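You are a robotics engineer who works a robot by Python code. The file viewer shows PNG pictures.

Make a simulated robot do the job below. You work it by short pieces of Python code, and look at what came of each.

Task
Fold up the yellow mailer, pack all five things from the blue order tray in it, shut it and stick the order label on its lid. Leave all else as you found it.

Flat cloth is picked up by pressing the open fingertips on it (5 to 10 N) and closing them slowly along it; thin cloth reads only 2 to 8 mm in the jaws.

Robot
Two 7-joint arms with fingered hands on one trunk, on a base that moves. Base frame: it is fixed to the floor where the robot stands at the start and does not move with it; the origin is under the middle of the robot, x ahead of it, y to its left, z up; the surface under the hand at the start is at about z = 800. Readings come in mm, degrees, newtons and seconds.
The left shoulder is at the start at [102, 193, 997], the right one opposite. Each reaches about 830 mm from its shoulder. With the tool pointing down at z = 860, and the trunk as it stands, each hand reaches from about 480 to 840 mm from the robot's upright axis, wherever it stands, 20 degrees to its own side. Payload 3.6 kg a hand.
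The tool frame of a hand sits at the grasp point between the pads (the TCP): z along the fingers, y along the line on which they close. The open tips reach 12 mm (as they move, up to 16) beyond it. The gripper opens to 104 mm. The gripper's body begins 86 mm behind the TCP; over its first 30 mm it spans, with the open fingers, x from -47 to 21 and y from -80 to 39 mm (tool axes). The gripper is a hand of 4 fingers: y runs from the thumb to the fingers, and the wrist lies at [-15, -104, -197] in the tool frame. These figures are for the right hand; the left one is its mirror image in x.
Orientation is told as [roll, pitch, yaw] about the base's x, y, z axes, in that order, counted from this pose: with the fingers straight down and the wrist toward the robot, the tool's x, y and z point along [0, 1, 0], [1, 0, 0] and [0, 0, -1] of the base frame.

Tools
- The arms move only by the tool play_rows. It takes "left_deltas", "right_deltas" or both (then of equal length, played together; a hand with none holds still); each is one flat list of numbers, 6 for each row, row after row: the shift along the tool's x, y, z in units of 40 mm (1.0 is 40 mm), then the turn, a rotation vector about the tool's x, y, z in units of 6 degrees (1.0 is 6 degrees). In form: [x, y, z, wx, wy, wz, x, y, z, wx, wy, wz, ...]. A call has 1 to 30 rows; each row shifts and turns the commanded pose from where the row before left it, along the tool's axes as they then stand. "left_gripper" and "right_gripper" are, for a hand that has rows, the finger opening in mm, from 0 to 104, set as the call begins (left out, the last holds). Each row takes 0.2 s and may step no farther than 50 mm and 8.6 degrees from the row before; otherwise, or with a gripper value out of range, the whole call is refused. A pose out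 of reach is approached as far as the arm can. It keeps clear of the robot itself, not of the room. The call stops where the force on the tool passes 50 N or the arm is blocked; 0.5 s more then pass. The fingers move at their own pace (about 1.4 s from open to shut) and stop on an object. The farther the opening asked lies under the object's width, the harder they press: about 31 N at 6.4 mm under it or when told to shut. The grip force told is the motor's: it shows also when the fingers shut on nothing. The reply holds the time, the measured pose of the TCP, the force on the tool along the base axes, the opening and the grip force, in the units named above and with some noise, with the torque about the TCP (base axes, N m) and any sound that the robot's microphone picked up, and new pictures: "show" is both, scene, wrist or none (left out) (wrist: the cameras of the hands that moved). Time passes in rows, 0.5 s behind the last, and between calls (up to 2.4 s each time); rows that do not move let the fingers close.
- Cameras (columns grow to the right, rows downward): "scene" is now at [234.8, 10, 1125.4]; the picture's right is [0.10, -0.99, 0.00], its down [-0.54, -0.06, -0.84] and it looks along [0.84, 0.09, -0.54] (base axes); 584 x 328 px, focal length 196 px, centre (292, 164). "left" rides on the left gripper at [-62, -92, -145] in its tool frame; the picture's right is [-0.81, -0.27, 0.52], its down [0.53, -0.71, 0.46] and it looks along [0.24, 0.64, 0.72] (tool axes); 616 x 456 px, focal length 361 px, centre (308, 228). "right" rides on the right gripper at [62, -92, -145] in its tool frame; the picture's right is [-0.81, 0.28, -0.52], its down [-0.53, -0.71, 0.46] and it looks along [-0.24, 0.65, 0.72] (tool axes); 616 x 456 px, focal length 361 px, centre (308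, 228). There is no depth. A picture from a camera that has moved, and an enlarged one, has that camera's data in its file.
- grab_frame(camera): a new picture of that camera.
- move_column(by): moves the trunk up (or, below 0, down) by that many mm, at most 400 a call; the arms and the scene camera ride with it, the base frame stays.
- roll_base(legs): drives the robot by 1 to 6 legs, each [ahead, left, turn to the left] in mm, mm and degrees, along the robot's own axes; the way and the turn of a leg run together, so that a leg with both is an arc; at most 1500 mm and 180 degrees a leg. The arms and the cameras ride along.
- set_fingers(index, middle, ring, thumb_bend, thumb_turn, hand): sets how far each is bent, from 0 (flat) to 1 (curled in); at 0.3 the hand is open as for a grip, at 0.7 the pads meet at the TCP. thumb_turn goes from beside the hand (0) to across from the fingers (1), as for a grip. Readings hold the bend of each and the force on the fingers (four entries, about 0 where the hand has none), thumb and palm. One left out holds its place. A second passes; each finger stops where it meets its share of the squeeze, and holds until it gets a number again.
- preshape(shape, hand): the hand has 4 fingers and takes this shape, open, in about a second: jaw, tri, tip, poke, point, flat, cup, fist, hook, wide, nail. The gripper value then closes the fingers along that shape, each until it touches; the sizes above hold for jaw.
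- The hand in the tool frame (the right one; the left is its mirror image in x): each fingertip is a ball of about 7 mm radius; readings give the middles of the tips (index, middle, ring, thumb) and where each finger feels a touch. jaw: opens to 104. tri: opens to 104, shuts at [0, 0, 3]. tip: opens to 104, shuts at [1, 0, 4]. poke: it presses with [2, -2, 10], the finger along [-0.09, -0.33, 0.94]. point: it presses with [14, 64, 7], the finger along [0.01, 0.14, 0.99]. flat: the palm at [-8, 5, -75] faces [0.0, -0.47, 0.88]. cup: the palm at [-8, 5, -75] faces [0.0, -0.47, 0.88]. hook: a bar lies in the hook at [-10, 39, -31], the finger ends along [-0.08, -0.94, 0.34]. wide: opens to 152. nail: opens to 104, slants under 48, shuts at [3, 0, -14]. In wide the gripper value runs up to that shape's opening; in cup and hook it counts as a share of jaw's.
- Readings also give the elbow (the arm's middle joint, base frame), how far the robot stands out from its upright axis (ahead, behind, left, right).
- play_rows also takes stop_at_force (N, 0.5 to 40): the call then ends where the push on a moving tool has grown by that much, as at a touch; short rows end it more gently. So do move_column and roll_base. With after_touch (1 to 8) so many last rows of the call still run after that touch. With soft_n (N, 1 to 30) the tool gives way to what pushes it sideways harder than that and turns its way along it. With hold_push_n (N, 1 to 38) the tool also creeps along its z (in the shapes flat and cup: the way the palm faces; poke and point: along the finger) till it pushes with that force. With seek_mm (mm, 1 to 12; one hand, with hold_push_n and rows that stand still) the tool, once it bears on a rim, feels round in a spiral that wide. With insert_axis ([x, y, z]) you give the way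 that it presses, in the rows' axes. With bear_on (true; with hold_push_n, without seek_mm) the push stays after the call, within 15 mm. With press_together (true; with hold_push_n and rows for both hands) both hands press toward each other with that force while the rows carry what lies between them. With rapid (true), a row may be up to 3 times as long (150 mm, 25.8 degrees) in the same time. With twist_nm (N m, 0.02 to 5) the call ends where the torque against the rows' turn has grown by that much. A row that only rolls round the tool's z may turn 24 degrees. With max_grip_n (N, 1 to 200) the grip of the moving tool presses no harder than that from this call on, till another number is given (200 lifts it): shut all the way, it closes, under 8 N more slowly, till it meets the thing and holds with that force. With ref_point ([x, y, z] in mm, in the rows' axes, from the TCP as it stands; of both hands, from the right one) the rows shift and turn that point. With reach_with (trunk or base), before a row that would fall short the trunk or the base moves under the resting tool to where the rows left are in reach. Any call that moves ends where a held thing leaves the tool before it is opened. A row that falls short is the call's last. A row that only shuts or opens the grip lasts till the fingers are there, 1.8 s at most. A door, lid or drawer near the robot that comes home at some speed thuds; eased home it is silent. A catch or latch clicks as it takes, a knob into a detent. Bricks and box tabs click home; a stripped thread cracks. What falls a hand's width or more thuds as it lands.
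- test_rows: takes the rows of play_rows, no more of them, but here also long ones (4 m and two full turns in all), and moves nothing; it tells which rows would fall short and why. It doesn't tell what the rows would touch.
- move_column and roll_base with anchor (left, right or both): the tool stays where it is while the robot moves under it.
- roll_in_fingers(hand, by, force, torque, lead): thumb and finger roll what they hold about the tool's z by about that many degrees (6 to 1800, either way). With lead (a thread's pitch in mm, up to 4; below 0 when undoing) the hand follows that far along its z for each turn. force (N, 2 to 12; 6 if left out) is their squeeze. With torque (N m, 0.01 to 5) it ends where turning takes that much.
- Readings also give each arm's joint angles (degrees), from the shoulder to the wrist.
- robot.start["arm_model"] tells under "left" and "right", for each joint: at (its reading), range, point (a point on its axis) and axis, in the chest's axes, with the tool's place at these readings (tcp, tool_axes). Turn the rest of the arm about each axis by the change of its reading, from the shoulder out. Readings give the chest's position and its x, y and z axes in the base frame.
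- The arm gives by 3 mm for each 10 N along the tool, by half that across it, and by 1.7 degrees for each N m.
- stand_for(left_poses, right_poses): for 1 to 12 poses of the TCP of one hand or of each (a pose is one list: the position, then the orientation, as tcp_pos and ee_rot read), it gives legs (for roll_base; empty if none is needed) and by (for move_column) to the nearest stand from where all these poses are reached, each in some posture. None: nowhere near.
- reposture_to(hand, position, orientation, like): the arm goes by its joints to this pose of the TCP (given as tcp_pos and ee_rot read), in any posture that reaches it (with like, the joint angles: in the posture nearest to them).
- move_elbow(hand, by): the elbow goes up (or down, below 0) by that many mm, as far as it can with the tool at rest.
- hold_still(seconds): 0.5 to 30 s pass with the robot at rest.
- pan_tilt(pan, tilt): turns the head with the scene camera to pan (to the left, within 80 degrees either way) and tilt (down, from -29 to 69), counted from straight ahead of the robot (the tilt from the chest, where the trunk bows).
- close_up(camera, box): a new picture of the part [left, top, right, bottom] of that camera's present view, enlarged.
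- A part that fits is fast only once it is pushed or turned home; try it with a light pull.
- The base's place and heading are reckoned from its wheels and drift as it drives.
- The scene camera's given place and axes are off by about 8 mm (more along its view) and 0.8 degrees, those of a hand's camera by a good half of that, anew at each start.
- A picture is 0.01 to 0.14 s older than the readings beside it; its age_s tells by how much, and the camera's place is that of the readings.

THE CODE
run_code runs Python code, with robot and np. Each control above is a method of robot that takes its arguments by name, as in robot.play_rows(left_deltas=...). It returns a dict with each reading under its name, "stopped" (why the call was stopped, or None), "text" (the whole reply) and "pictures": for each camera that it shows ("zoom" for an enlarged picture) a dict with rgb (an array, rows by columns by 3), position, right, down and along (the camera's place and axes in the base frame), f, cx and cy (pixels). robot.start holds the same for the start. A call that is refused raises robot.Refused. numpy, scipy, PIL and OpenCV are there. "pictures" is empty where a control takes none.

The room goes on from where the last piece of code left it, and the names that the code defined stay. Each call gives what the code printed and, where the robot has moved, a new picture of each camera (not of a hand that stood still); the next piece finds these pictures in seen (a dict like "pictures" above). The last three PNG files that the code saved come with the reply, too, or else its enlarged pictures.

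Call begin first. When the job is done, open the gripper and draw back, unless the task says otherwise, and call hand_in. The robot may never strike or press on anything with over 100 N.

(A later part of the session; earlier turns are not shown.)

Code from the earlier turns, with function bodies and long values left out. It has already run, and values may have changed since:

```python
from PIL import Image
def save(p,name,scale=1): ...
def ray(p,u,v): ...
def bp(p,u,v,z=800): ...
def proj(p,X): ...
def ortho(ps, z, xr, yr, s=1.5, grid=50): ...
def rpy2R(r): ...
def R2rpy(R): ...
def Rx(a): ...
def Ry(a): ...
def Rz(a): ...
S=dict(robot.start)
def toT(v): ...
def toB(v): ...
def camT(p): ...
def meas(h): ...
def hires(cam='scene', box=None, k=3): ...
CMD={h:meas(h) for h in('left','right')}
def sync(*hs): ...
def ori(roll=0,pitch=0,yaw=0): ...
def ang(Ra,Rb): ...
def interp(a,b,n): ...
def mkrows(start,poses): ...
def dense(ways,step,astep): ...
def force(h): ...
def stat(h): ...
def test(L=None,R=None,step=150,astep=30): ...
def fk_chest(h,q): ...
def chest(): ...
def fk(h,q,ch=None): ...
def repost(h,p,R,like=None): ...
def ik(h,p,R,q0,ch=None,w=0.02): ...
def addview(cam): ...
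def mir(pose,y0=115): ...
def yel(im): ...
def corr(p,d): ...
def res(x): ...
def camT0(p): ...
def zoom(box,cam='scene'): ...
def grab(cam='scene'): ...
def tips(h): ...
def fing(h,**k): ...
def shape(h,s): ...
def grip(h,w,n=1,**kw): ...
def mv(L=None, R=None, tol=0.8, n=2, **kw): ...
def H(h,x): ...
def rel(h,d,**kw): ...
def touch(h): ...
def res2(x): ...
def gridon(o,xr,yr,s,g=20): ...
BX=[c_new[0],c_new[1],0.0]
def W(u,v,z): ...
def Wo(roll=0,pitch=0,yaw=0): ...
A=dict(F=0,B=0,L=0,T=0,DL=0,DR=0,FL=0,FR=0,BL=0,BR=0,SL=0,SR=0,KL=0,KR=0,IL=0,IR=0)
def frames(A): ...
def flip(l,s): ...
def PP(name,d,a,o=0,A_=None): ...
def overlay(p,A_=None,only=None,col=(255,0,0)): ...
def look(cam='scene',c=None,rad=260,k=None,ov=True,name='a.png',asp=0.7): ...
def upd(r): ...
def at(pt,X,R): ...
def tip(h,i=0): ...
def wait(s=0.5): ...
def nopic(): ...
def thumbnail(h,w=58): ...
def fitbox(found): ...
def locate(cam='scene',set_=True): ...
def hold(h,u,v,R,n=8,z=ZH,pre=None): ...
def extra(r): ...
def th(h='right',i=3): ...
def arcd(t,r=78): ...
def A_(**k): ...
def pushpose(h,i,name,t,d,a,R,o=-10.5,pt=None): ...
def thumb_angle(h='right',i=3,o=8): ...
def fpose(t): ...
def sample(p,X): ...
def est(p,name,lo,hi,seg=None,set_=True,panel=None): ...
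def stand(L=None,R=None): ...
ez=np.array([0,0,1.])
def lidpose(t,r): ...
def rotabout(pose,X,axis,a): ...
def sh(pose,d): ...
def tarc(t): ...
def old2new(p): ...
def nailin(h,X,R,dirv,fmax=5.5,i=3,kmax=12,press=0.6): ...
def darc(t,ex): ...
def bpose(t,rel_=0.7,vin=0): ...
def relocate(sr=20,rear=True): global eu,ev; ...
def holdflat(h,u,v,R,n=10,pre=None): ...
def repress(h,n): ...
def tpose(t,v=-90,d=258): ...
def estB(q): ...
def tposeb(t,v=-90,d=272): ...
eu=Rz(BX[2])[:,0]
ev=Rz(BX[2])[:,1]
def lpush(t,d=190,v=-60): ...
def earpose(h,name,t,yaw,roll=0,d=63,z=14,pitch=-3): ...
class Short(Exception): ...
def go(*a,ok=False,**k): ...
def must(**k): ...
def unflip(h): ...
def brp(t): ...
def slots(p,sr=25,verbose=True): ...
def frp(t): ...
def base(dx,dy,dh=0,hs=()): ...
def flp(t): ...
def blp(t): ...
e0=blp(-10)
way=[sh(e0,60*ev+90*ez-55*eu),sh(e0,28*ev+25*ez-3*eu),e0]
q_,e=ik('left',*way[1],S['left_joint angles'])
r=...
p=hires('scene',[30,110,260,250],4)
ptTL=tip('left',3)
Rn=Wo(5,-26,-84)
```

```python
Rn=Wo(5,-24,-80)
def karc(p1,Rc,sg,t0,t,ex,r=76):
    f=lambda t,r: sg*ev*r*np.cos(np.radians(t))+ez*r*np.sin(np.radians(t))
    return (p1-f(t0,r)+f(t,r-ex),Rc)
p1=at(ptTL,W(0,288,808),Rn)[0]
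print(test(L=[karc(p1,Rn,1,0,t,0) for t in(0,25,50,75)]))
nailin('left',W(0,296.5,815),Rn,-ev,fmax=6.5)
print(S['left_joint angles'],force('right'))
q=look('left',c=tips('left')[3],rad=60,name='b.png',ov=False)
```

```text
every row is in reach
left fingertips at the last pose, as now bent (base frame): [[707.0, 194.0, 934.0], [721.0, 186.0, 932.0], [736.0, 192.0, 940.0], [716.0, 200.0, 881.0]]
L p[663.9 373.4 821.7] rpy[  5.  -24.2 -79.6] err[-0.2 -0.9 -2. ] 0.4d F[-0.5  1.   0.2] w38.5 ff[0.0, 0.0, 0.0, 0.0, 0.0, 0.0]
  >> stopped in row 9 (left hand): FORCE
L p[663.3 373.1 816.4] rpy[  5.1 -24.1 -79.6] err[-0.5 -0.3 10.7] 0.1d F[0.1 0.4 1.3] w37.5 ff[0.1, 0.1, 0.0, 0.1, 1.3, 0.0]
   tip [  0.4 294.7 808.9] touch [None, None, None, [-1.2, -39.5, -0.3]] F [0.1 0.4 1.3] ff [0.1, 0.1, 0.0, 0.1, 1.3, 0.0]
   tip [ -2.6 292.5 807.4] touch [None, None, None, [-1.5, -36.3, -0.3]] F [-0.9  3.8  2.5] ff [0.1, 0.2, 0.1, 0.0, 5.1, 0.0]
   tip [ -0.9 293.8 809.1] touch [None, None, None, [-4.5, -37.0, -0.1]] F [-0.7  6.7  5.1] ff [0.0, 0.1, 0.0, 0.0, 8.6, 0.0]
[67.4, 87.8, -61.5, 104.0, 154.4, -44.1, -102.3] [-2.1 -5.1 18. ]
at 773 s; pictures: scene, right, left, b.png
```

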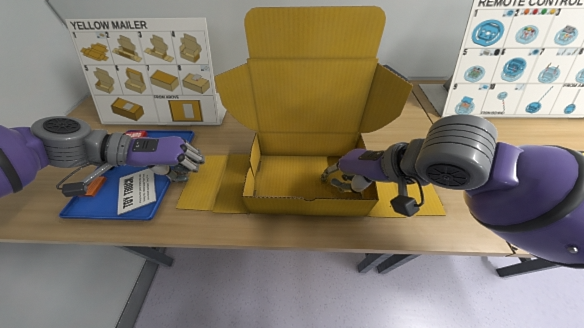

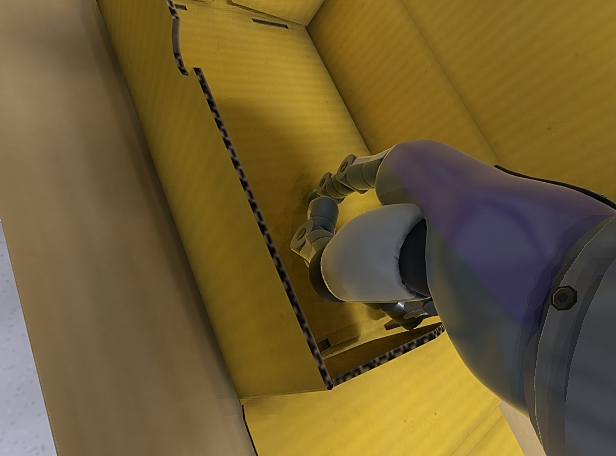

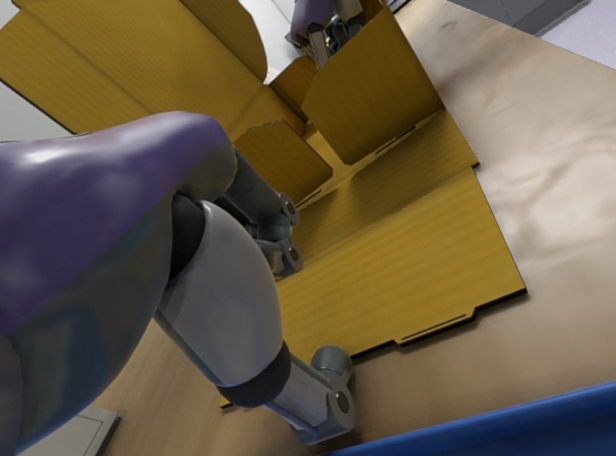

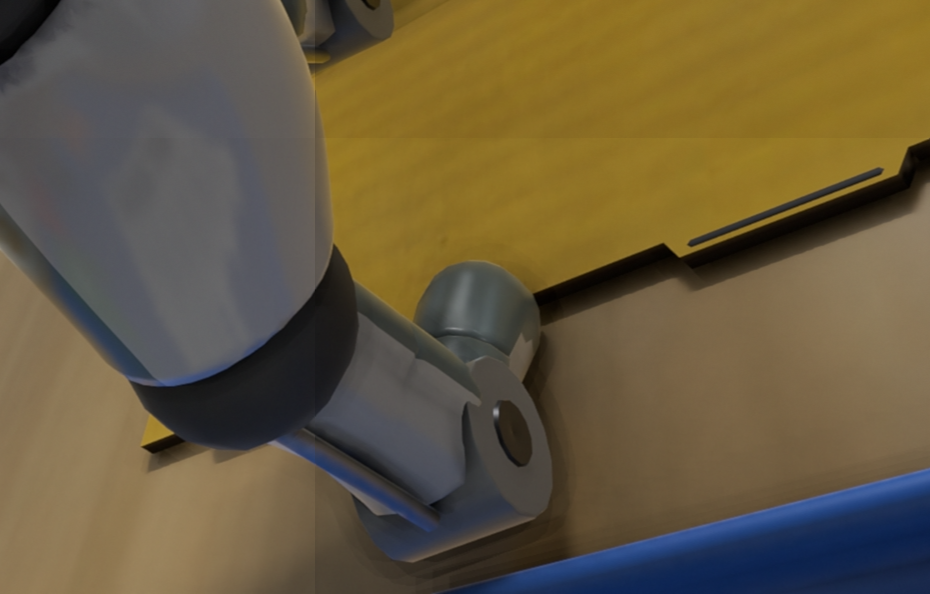

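```python
p1,Rc=CMD['left']; p1=p1+[0,0,1.5]
go(L=[karc(p1,Rc,1,0,t,ex,75) for t,ex in((2,0.8),(5,1.2),(9,1.5),(14,1.5),(19,1.5),(25,1.5),(31,1.5),(37,1.5),(43,1.5),(49,1.2),(55,1),(61,1))],keep=True,quiet=True); th('left'); print(force('right'))
A.update(KL=30,IL=30)
q=look(rad=260,name='a.png',c=W(0,160,850))
```

```text
tip [ -1.8 256.4 876.8] touch [None, None, None, [-4.9, -35.9, 0.5]] F [-1.   8.1  9.9] ff [0.0, 0.0, 0.0, 0.0, 12.2, 0.0]
[-1.5 -4.4 16.8]
at 775 s; pictures: scene, left, a.png
```

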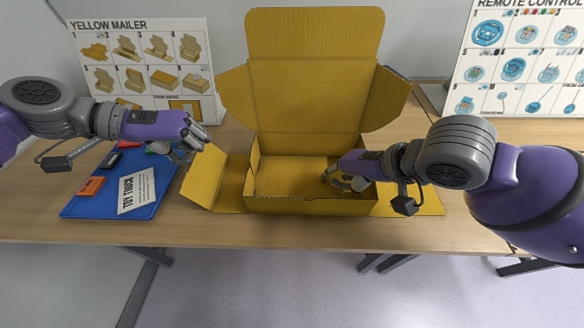

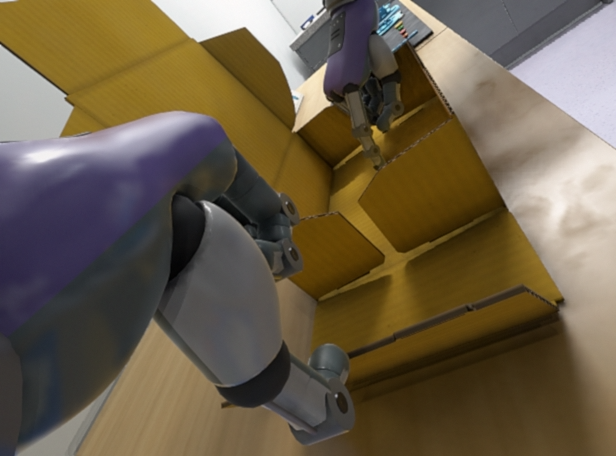

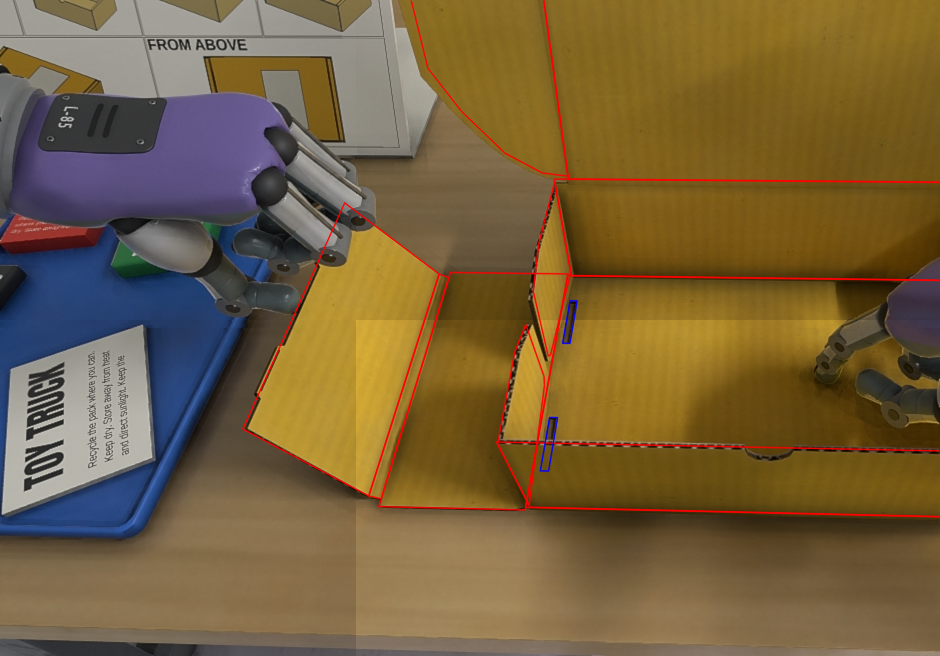

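```python
wait(1)
go(L=[karc(p1,Rc,1,0,t,ex,75) for t,ex in((56,-2),(49,-5),(41,-7),(33,-9),(28,-14),(26,-24))],keep=True,quiet=True); th('left')
A.update(KL=13,IL=13)
q=look(rad=200,name='a.png',c=W(0,200,830))
q=look('left',rad=160,name='b.png',c=W(0,240,820))
```

```text
tip [  0.3 303.2 851.5] touch None F [0.2 0.4 0.4] ff [0.0, 0.1, 0.0, 0.0, 0.1, 0.1]
at 778 s; pictures: scene, right, left, a.png, b.png
```

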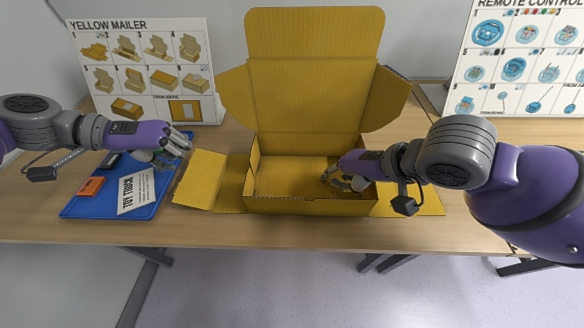

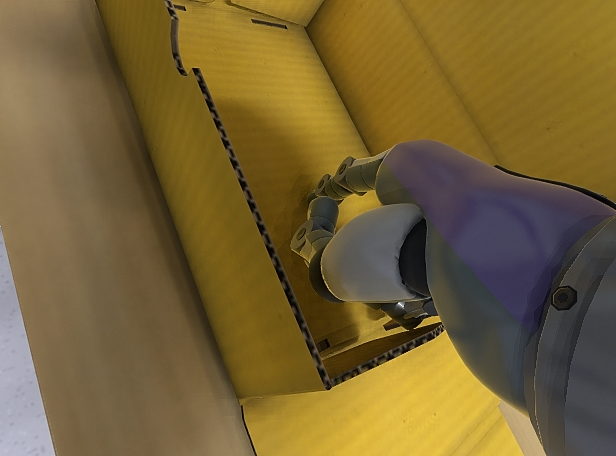

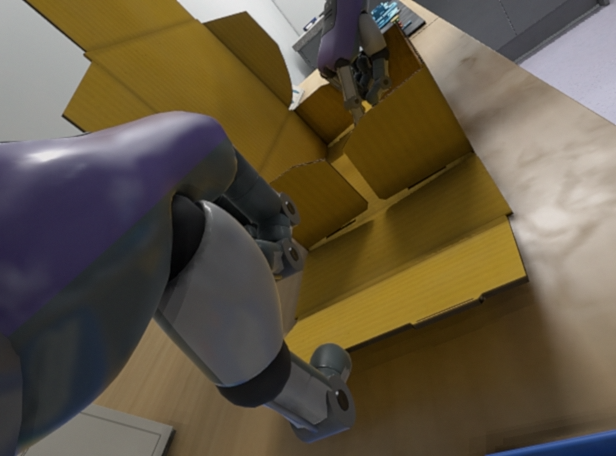

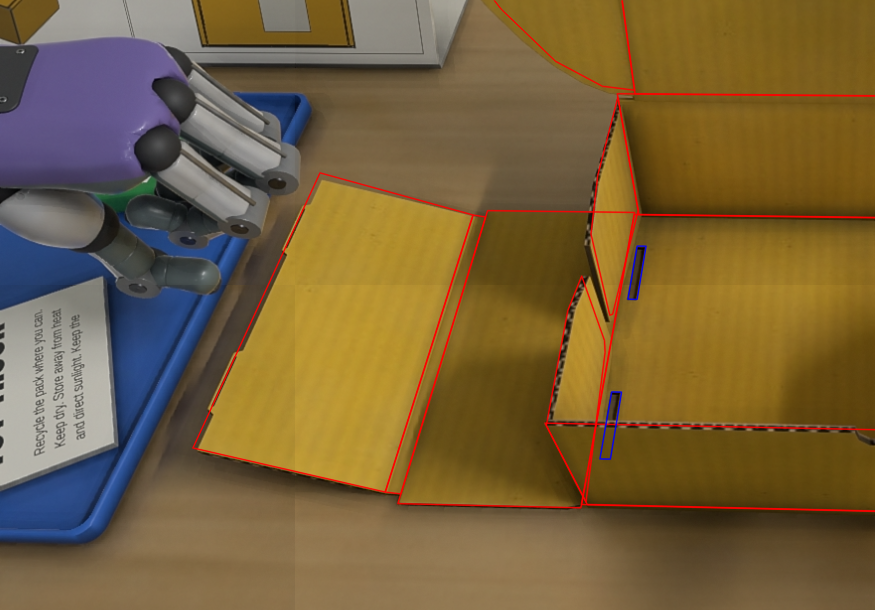

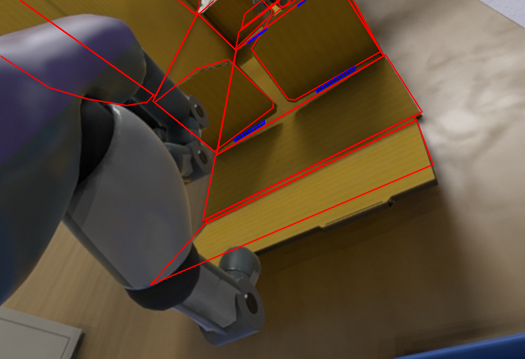

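```python
def sidepose(h,s,Sa,phi,pitch,yaw,d=57,a=0,pt=None,roll=0):
    X=PP('I'+s,d,a,-9.5,A_(**{'S'+s:Sa,'K'+s:phi/2,'I'+s:phi/2}))
    return at(tip(h,3) if pt is None else pt,X,Wo(roll,pitch,yaw))
Rn=Wo(0,-24,-80)
def lpath(Sa):
    phi=np.interp(Sa,[0,8,20,30,90],[26,36,43,45,45]); return sidepose('left','L',Sa,phi,np.interp(Sa,[0,90],[-24,-10]),-80,pt=ptTL)
must(L=[at(ptTL,W(0,297,818),Rn),at(ptTL,W(0,270,817),Rn)]+[lpath(x) for x in(0,20,40,60,80,90)]+[sidepose('left','L',90,f,p_,-80,pt=ptTL) for f,p_ in((90,3),(130,16))])
go(L=[at(ptTL,W(0,298,830),Rn),at(ptTL,W(0,296,818),Rn)],step=6,quiet=True); th('left')
go(L=[at(ptTL,W(0,270,817),Rn),lpath(0)],step=6,quiet=True); th('left')
sync('left')
for t0,t1 in((4,28),(32,60),(64,84)):
    r=go(L=[lpath(t) for t in np.arange(t0,t1+.1,4)],keep=True,quiet=True); print(t1,end=''); th('left')
    if not 0.3<S['left_finger forces'][4]<5: break
A.update(SL=t1,KL=22,IL=22)
q=look(rad=230,name='a.png',c=W(0,100,870))
q=look('right',rad=200,name='b.png',c=W(0,130,860))
```

```text
tip [  1.2 296.2 818.7] touch None F [-0.6 -0.2  0. ] ff [0.0, 0.0, 0.0, 0.1, 0.0, 0.0]
   tip [ -0.8 267.4 820.7] touch [None, None, None, [-0.5, -31.5, -12.1]] F [0.2 0.2 0.6] ff [0.0, 0.0, 0.0, 0.0, 0.7, 0.1]
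28   tip [  0.2 226.7 895.9] touch [None, None, None, [-0.9, -30.9, -7.2]] F [ 0.1  0.9 -1.4] ff [0.0, 0.1, 0.0, 0.1, 1.2, 0.0]
60   tip [ -1.7 161.3 933.5] touch [None, None, None, [-2.0, -32.4, -3.6]] F [0.6 1.9 0.3] ff [0.0, 0.1, 0.0, 0.0, 1.0, 0.0]
84   tip [ -0.2 105.  936.6] touch [None, None, None, [-6.0, -36.2, 1.3]] F [0.3 0.8 0.7] ff [0.1, 0.0, 0.0, 0.0, 0.9, 0.0]
at 787 s; pictures: scene, left, a.png, b.png
```

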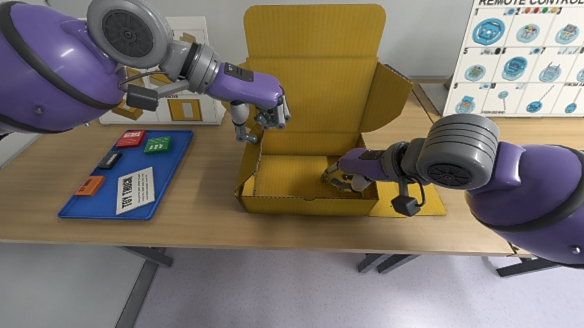

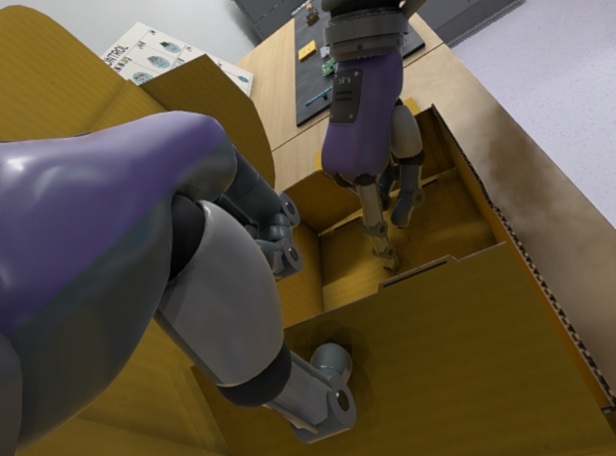

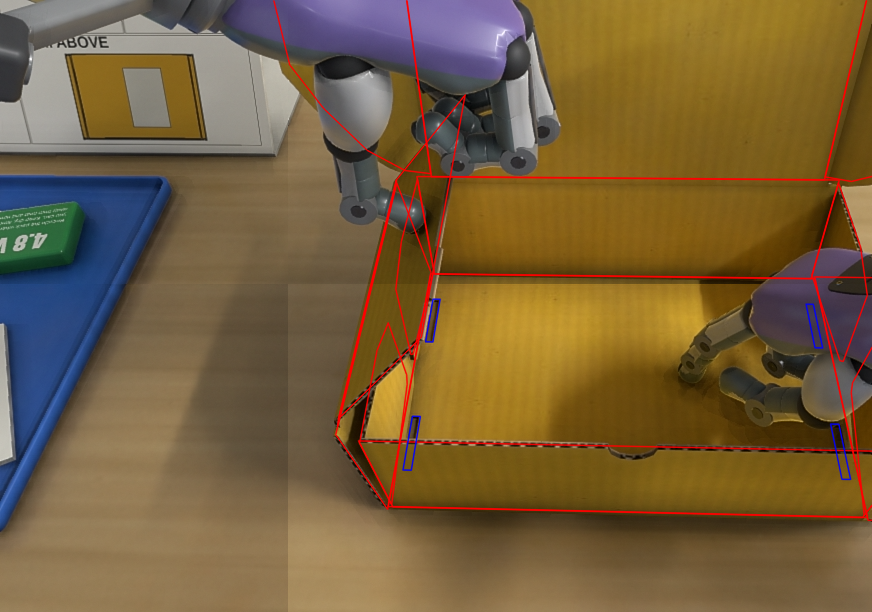

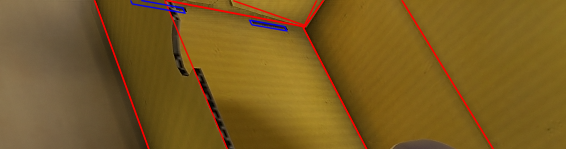

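```python
def lroll(phi): return sidepose('left','L',90.5,phi,np.interp(phi,[45,90,130],[-10,4,17]),-82,pt=ptTL)
for phis in([45,52,59,66,73,80,87],[94,101,108,115,122,129]):
    r=go(L=[lroll(f) for f in phis],keep=True,quiet=True); print(phis[-1],end=''); th('left'); print('   R',S['right_finger forces'])
    if not 0.3<S['left_finger forces'][4]<6: break
A.update(SL=90,KL=phis[-1]/2,IL=phis[-1]/2)
q=look(rad=200,name='a.png',c=W(0,80,860))
```

```text
87   tip [ -0.3  64.4 899.7] touch [None, None, None, [4.0, -35.3, 1.5]] F [-0.4  1.5  2.2] ff [0.1, 0.0, 0.1, 0.0, 2.0, 0.1]
   R [17.6, 0.0, 0.0, 0.0, 0.0, 0.0]
129   tip [ -0.5  68.8 857.5] touch [None, None, None, [4.1, -34.4, 2.6]] F [-0.  -1.2  1.4] ff [0.0, 0.1, 0.0, 0.0, 1.4, 0.1]
   R [17.7, 0.1, 0.1, 0.0, 0.1, 0.0]
at 790 s; pictures: scene, right, left, a.png
```

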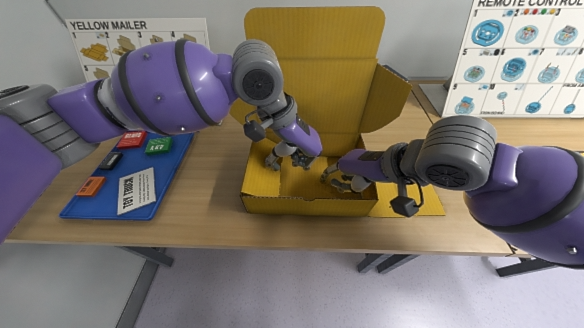

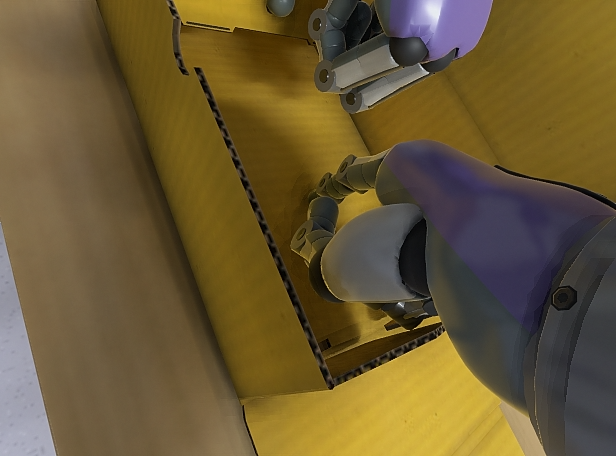

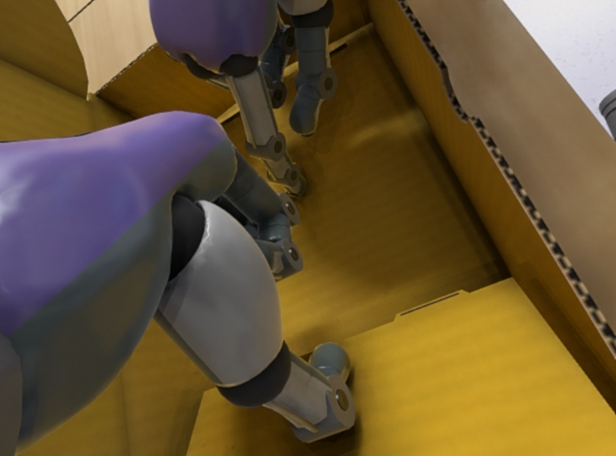

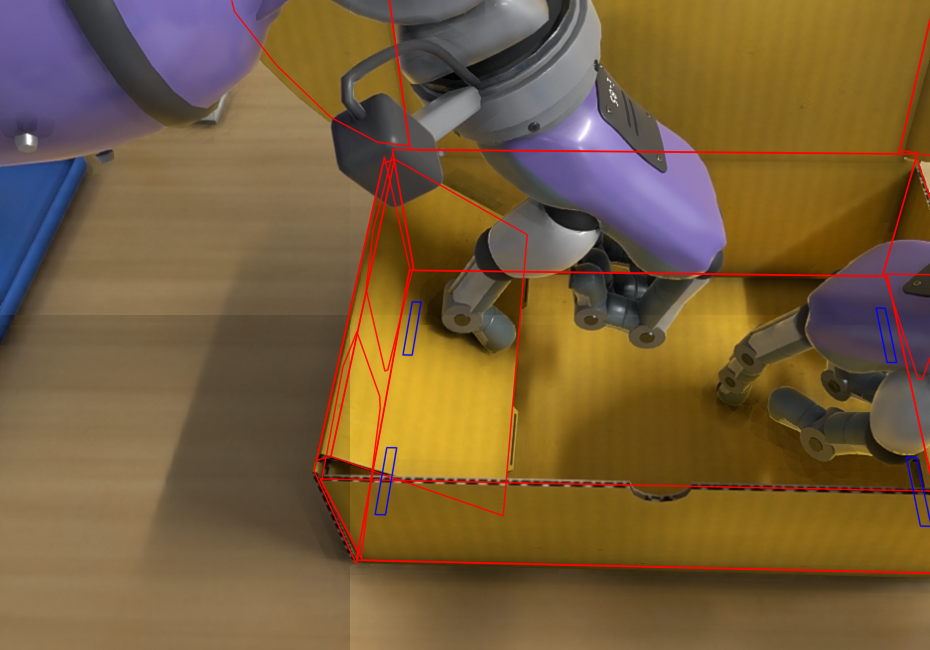

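```python
def lroll(phi): return sidepose('left','L',90.5,phi,np.interp(phi,[45,90,130,142],[-10,4,17,26]),-82,pt=ptTL)
go(L=[lroll(f) for f in(133,137,141)],keep=True,quiet=True); th('left'); wait(2)
go(L=[lroll(f) for f in(133,124,115,106,97,88)],keep=True,quiet=True); th('left')
p,R=meas('left')
go(L=[(p+[0,15,30],Wo(0,-3,-82)),(p+[0,40,70],Wo(0,-10,-82)),(p+[-20,130,90],Wo(0,-20,-82))],step=10,quiet=True); th('left')
A.update(SL=65,KL=45,IL=45)
q=look(rad=200,name='a.png',c=W(0,80,860))
```

```text
tip [  0.1  75.6 846.8] touch [None, None, None, [4.6, -34.1, 2.0]] F [ 0.6 -1.4  1.3] ff [0.1, 0.1, 0.0, 0.0, 1.6, 0.1]
   tip [  2.3  61.7 899. ] touch None F [-0.7  0.   0.3] ff [0.1, 0.0, 0.0, 0.1, 0.0, 0.0]
  !! short ['left']
   tip [-19.7 196.5 971.9] touch None F [-0.1 -0.2  0.3] ff [0.0, 0.0, 0.0, 0.1, 0.0, 0.1]
at 799 s; pictures: scene, left, a.png
```

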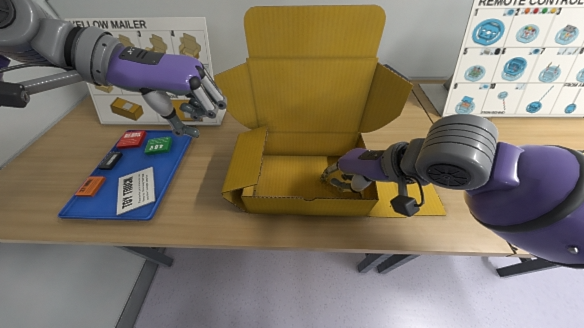

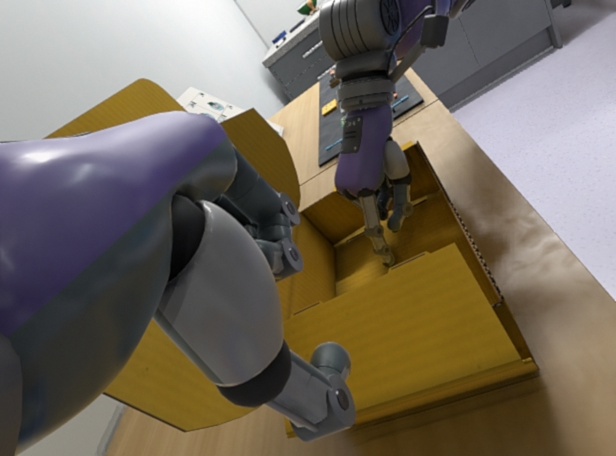

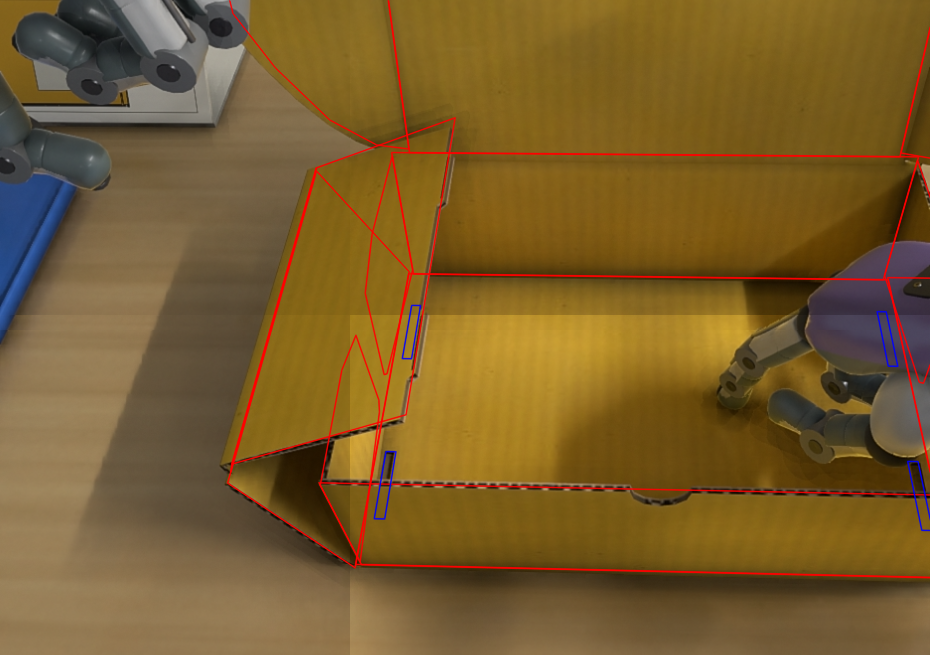

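```python
shape('left','jaw'); grip('left',104,6); print(S['left_fingertips'])
def pinch(s,Sa,phi,zt,d=50,u=-8,gap=0):
    sg=1 if s=='L' else -1
    A2=A_(**{'S'+s:Sa,'K'+s:phi/2,'I'+s:phi/2})
    T_=PP('S'+s,zt,0,-10.3,A2); F_=PP('I'+s,d,0,-10.0-gap,A2)
    y=F_-T_; dist=np.linalg.norm(y); pitch=-np.degrees(np.arcsin(y[2]/dist))
    R=Wo(0,pitch,-90*sg); return (at([0,0,3],(T_+F_)/2+eu*u,R),dist-14.5,pitch)
def thumbon(s,Sa,zt,pitch,off=10.3,u=-8,pt=(0,-59,2.3)):
    sg=1 if s=='L' else -1
    return at(pt,PP('S'+s,zt,0,-off,A_(**{'S'+s:Sa}))+eu*u,Wo(0,pitch,-90*sg))
for phi,zt in((90,50),(110,47),(130,43),(150,39),(165,36),(180,33)): print(phi,pinch('L',90,phi,zt)[1:])
w0=thumbon('L',64,55,-36,22)
way=[sh(w0,[0,25,70]),sh(w0,[0,8,25]),w0]
must(L=way+[thumbon('L',90,50,-34)]+[pinch('L',90,f,z)[0] for f,z in((90,50),(130,43),(180,33))])
mv(L=way,n=1,step=15); print(S['left_finger forces'],S['left_joint angles'])
sync('left')
go(L=[thumbon('L',a,52,-35) for a in(64,70,76,82,87,90)],keep=True,quiet=True); th('left')
A.update(SL=90)
q=look(rad=200,name='a.png',c=W(0,100,860))
```

```text
[[-6.2, 58.1, 2.5], [11.4, 58.0, 4.2], [27.9, 60.6, -0.4], [0.3, -59.6, 0.9]]
90 (np.float64(63.68020301734779), np.float64(-33.892555400637306))
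110 (np.float64(57.230224265880395), np.float64(-22.997339856589246))
130 (np.float64(48.06962897290646), np.float64(-13.181427811944788))
150 (np.float64(35.85241529827022), np.float64(-3.8501821982873605))
165 (np.float64(24.888527869506753), np.float64(2.706155381791035))
180 (np.float64(12.59686328710394), np.float64(8.488943880504708))
L p[649.1 235.7 878.5] rpy[ -0.1 -36.3 -90. ] err[ 0.2 -1.2 -0.3] 0.3d F[ 0.4  0.2 -0.8] w97.4 ff[0.0, 0.1, 0.1, 0.1, 0.0, 0.1]
[0.0, 0.1, 0.1, 0.1, 0.0, 0.1] [71.8, 73.5, -55.0, 109.5, 148.5, -48.6, -86.9]
   tip [ -8.1 141.7 852.9] touch [None, None, None, [-1.7, -43.8, -14.5]] F [-1.4  0.1  0.2] ff [0.1, 0.1, 0.1, 0.0, 0.6, 0.1]
at 806 s; pictures: scene, right, left, a.png
```

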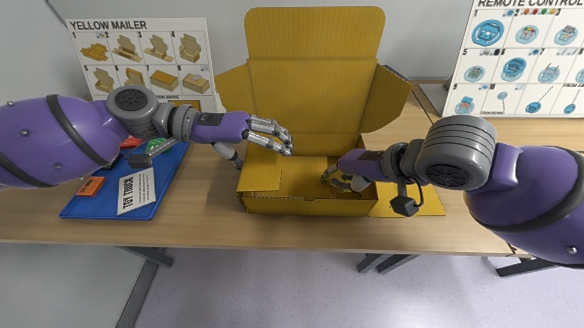

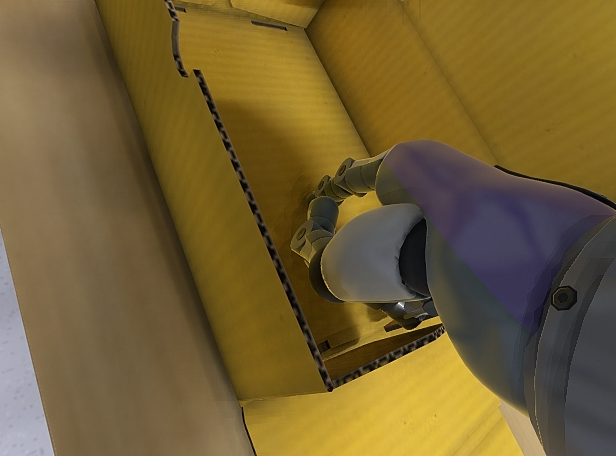

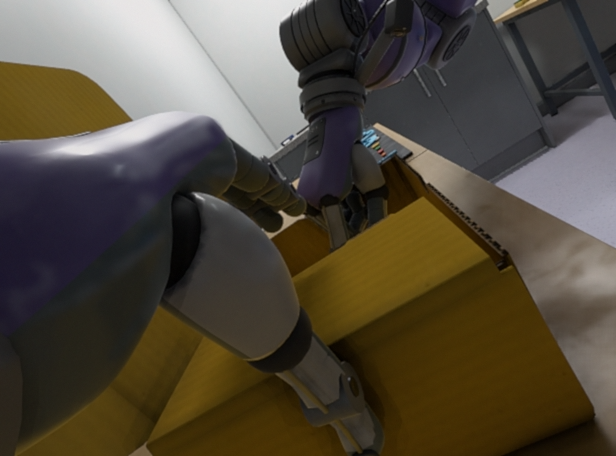

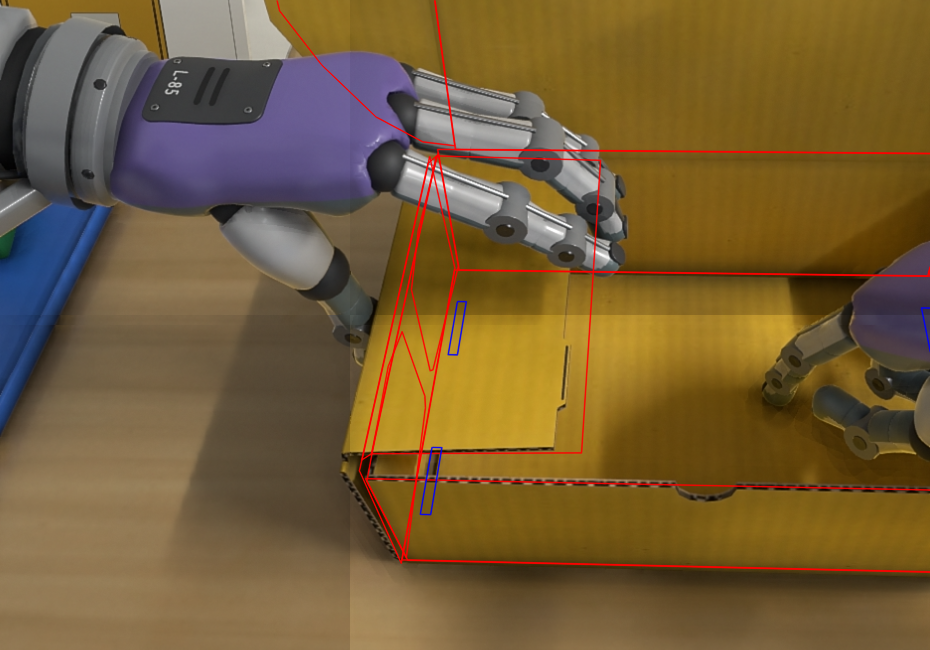

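```python
pose90,w90,_=pinch('L',90,90,50)
sync('left')
for w in(90,82,76,70):
    ps=thumbon('L',90,50,-34,pt=(0,-(w+14.5)/2,3)); go(L=[ps,ps],lg=w,keep=True,quiet=True,max_grip_n=12)
th('left'); print(S['left_grip_width'],S['left_fingertips'])
for phi,zt in((90,50),(104,48),(116,45),(127,43),(137,41),(146,40)):
    ps,w,_=pinch('L',90,phi,zt); go(L=[ps,ps],lg=w,keep=True,quiet=True); print(phi,round(w),S['left_grip_width'],end=''); th('left')
A.update(SL=90,KL=73,IL=73)
q=look(rad=200,name='a.png',c=W(0,100,860))
```

```text
tip [ -8.9 133.7 853.5] touch [None, None, None, [0.5, -36.3, 6.7]] F [0.5 1.9 0.5] ff [0.0, 0.0, 0.0, 0.0, 1.1, 0.0]
71.5 [[-6.4, 41.3, 4.2], [11.4, 43.5, 3.4], [26.7, 42.2, -0.4], [-0.3, -42.1, 3.2]]
90 64 61.2   tip [ -8.  135.6 853.6] touch [None, None, None, [0.1, -33.3, 6.7]] F [ 0.1  1.6 -0.7] ff [0.1, 0.0, 0.0, 0.0, 1.7, 0.0]
104 59 60.4   tip [ -6.6 135.2 851.3] touch [None, [11.5, 35.1, 12.0], None, None] F [-0.1  0.1  0.5] ff [0.0, 0.4, 0.0, 0.1, 0.2, 0.1]
116 55 50.3   tip [ -7.5 133.7 851. ] touch [[-6.5, 28.2, 9.8], [11.2, 27.9, 8.8], None, [-0.2, -26.7, 5.0]] F [-0.2  2.   0.3] ff [0.7, 0.3, 0.1, 0.0, 3.6, 0.0]
127 50 49.8   tip [ -6.6 135.2 846.1] touch [[-6.0, 27.3, 8.0], None, None, [0.4, -25.7, 5.3]] F [ 0.7 -0.6  1.3] ff [0.6, 0.3, 0.2, 0.1, 0.6, 0.0]
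137 44 41.5   tip [ -8.2 134.3 842.8] touch [[-5.7, 22.8, 8.3], None, [26.9, 20.8, 4.0], [-0.2, -21.9, 4.3]] F [0.5 0.9 1.1] ff [1.1, 0.0, 0.4, 0.0, 2.9, 0.0]
146 39 35.2   tip [ -8.4 135.5 844.4] touch [[-6.6, 18.9, 7.4], None, [27.6, 17.3, 4.5], [0.2, -17.6, 2.9]] F [1.3 0.3 1.1] ff [0.7, 0.1, 0.6, 0.0, 1.9, 0.0]
at 815 s; pictures: scene, right, left, a.png
```

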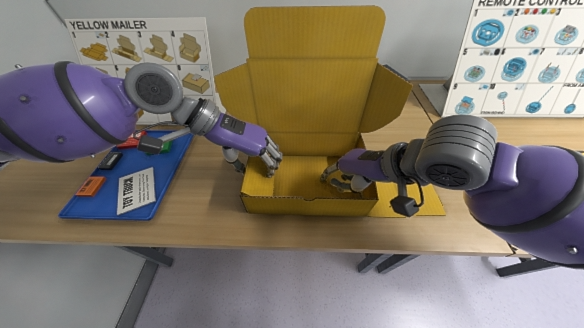

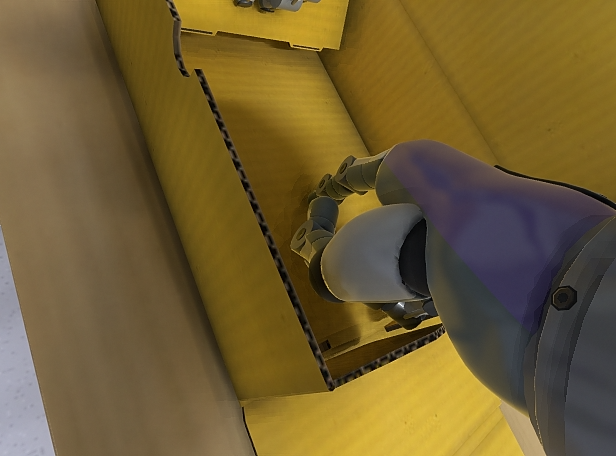

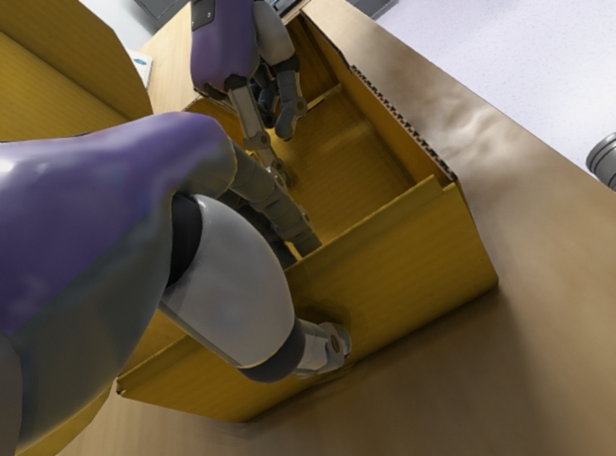

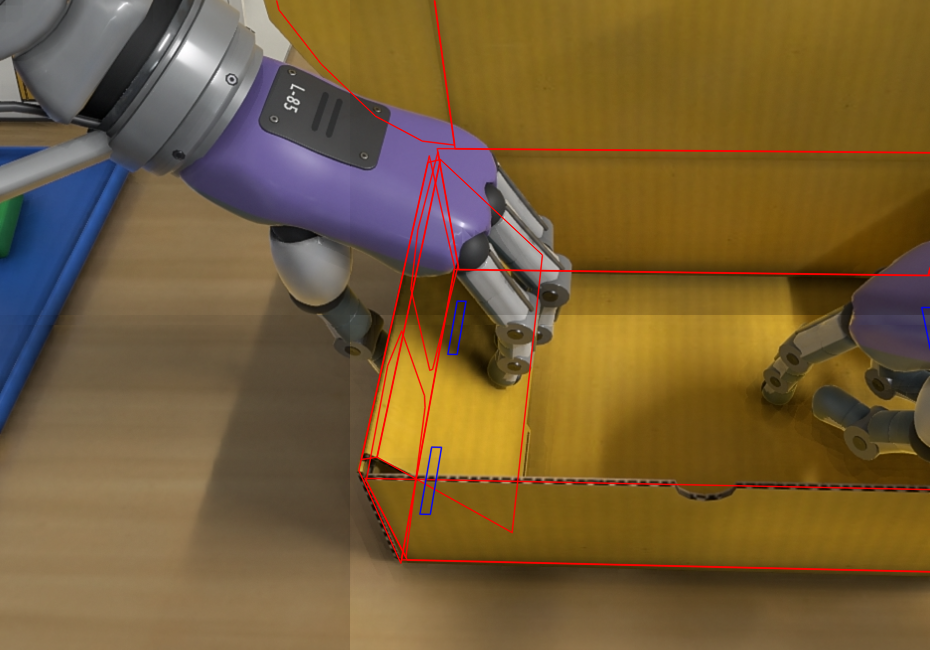

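```python
for phi,zt in((154,38),(161,37),(168,35),(174,34),(180,33)):
    ps,w,pt_=pinch('L',90,phi,zt); r=go(L=[ps,ps,ps],lg=w,keep=True,quiet=True,max_grip_n=20); print(phi,round(w),S['left_grip_width'],S['left_grasp_force'],end=''); th('left')
A.update(SL=90,KL=90,IL=90)
q=look(rad=150,name='a.png',c=W(0,100,840))
q=look('right',rad=150,name='b.png',c=W(0,115,820))
```

```text
154 33 28.8 2.3   tip [ -7.2 134.5 842.3] touch [[-6.3, 15.7, 6.5], None, [27.3, 15.0, 3.1], [0.1, -15.1, 2.9]] F [-0.6  2.2  3.9] ff [1.1, 0.1, 0.4, 0.1, 3.5, 0.1]
161 28 25.4 3.4   tip [ -7.2 133.5 842.6] touch [[-6.4, 11.8, 5.2], None, [26.5, 11.5, 1.7], [0.7, -12.0, 2.6]] F [0.4 3.4 2.7] ff [1.6, 0.1, 0.5, 0.0, 4.8, 0.1]
168 23 22.5 5.1   tip [ -8.9 132.5 840.6] touch [[-5.7, 10.0, 4.6], [10.5, 9.9, 4.6], [28.3, 9.1, 0.8], [0.5, -8.1, 1.1]] F [-0.3  3.5  3.5] ff [2.1, 0.4, 0.3, 0.0, 6.6, 0.0]
174 18 18.6 7.8   tip [ -8.  132.5 839.1] touch [[-6.4, 8.9, 4.5], [10.9, 8.3, 4.2], [27.9, 8.1, 0.6], [-0.4, -7.5, 1.3]] F [0.2 1.9 3.9] ff [5.3, 1.3, 0.8, 0.1, 9.3, 0.0]
180 13 15.4 15.7   tip [ -8.2 131.7 839. ] touch [[-6.1, 9.1, 3.3], [11.6, 7.9, 3.5], [27.8, 7.4, 1.5], [0.2, -6.0, 0.8]] F [0.3 1.2 4.3] ff [8.4, 2.7, 1.8, 0.0, 13.7, 0.0]
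at 821 s; pictures: scene, left, a.png, b.png
```

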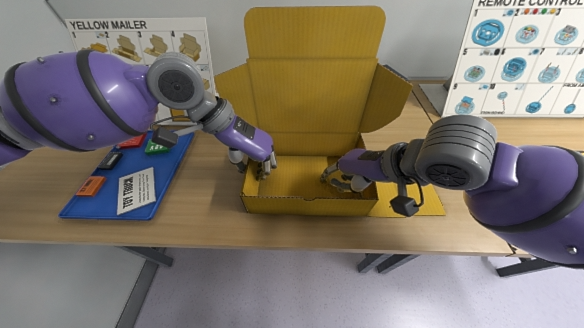

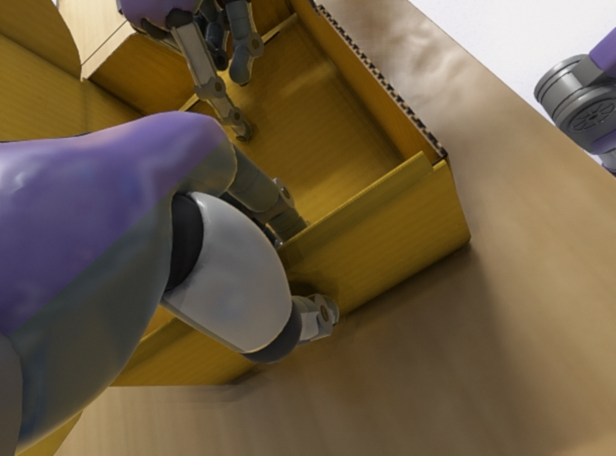

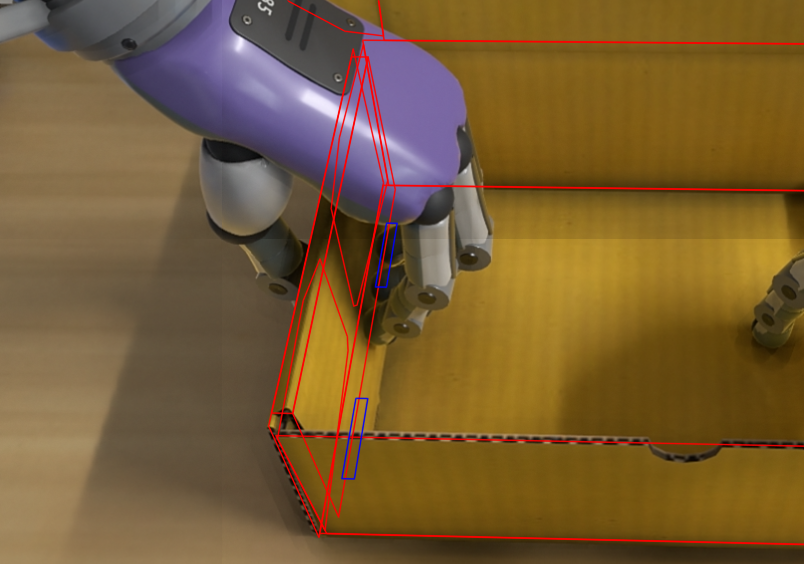

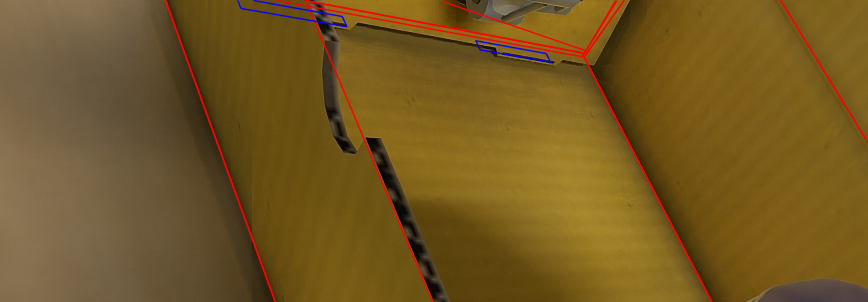

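```python
import inspect
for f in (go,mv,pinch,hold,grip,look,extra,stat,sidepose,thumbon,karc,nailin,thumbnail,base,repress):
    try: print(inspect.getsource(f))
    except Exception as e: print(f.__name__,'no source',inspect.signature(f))
print(A,BX)
stat('L');stat('R')
print(S.keys())
```

```text
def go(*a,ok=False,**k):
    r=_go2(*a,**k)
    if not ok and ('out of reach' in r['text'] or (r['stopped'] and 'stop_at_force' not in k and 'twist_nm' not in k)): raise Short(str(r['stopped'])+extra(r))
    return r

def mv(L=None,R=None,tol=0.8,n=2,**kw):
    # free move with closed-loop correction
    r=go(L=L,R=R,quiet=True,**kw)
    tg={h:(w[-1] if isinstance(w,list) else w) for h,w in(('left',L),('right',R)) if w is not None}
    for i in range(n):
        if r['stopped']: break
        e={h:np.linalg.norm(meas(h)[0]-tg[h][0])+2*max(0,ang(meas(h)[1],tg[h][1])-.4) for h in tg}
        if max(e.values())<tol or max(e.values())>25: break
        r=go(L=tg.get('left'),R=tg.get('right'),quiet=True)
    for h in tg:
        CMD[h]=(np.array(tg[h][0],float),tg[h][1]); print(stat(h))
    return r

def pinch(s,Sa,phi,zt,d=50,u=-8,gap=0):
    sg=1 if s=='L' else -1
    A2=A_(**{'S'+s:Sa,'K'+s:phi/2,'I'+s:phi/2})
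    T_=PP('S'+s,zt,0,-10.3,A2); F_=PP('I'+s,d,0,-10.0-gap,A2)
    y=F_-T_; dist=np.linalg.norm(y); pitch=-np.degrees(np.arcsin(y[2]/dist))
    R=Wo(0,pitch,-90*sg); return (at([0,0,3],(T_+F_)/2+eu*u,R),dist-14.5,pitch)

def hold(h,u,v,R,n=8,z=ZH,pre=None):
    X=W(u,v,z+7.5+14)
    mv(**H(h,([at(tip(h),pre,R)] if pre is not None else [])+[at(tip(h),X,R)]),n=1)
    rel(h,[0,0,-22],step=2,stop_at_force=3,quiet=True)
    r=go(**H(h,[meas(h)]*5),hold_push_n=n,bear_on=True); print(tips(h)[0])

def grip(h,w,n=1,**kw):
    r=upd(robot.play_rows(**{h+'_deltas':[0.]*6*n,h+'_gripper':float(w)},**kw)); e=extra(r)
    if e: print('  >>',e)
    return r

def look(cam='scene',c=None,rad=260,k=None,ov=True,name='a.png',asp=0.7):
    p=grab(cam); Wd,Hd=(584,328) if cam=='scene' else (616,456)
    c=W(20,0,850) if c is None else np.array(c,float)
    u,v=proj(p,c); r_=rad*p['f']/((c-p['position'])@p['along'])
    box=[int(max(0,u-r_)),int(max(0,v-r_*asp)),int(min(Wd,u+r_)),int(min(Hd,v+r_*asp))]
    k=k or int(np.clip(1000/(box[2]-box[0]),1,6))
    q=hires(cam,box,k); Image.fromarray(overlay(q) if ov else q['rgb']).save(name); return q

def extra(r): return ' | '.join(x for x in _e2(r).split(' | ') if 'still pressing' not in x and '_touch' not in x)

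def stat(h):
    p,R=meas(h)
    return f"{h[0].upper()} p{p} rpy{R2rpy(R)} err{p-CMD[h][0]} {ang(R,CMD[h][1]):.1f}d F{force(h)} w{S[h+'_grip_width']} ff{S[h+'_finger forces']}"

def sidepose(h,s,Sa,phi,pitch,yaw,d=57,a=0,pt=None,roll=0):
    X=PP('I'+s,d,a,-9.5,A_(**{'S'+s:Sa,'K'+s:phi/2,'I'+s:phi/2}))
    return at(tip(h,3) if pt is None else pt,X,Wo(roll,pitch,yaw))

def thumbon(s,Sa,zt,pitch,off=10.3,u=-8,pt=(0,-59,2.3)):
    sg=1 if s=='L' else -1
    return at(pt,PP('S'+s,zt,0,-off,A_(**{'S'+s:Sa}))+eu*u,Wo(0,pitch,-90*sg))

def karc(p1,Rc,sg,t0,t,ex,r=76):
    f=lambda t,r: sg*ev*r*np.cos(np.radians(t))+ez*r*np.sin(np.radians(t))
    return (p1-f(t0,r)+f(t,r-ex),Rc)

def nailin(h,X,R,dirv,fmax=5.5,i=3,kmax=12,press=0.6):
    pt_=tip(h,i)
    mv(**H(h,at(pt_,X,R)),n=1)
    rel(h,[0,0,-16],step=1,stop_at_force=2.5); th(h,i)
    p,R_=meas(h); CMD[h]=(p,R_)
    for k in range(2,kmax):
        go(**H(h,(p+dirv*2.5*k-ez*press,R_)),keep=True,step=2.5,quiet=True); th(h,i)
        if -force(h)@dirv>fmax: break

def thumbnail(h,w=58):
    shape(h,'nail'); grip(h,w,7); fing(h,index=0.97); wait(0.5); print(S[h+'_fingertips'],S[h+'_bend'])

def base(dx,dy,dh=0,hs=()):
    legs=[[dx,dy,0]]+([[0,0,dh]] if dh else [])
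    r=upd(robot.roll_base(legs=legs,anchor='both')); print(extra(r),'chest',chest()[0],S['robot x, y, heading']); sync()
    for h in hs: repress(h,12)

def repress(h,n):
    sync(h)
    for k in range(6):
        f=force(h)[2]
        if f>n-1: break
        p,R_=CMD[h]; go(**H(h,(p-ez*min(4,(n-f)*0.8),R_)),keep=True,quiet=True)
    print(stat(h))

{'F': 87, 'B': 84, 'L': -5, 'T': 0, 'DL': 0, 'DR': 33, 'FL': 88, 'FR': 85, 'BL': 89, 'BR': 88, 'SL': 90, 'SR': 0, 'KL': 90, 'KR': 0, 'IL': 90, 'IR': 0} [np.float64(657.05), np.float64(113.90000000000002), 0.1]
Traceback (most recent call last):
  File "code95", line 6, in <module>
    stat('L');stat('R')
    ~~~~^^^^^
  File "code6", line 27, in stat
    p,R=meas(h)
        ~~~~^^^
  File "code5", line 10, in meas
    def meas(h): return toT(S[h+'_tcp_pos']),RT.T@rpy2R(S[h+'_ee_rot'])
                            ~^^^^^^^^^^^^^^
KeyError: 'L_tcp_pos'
at 821 s; pictures: none, as the robot has not moved
```

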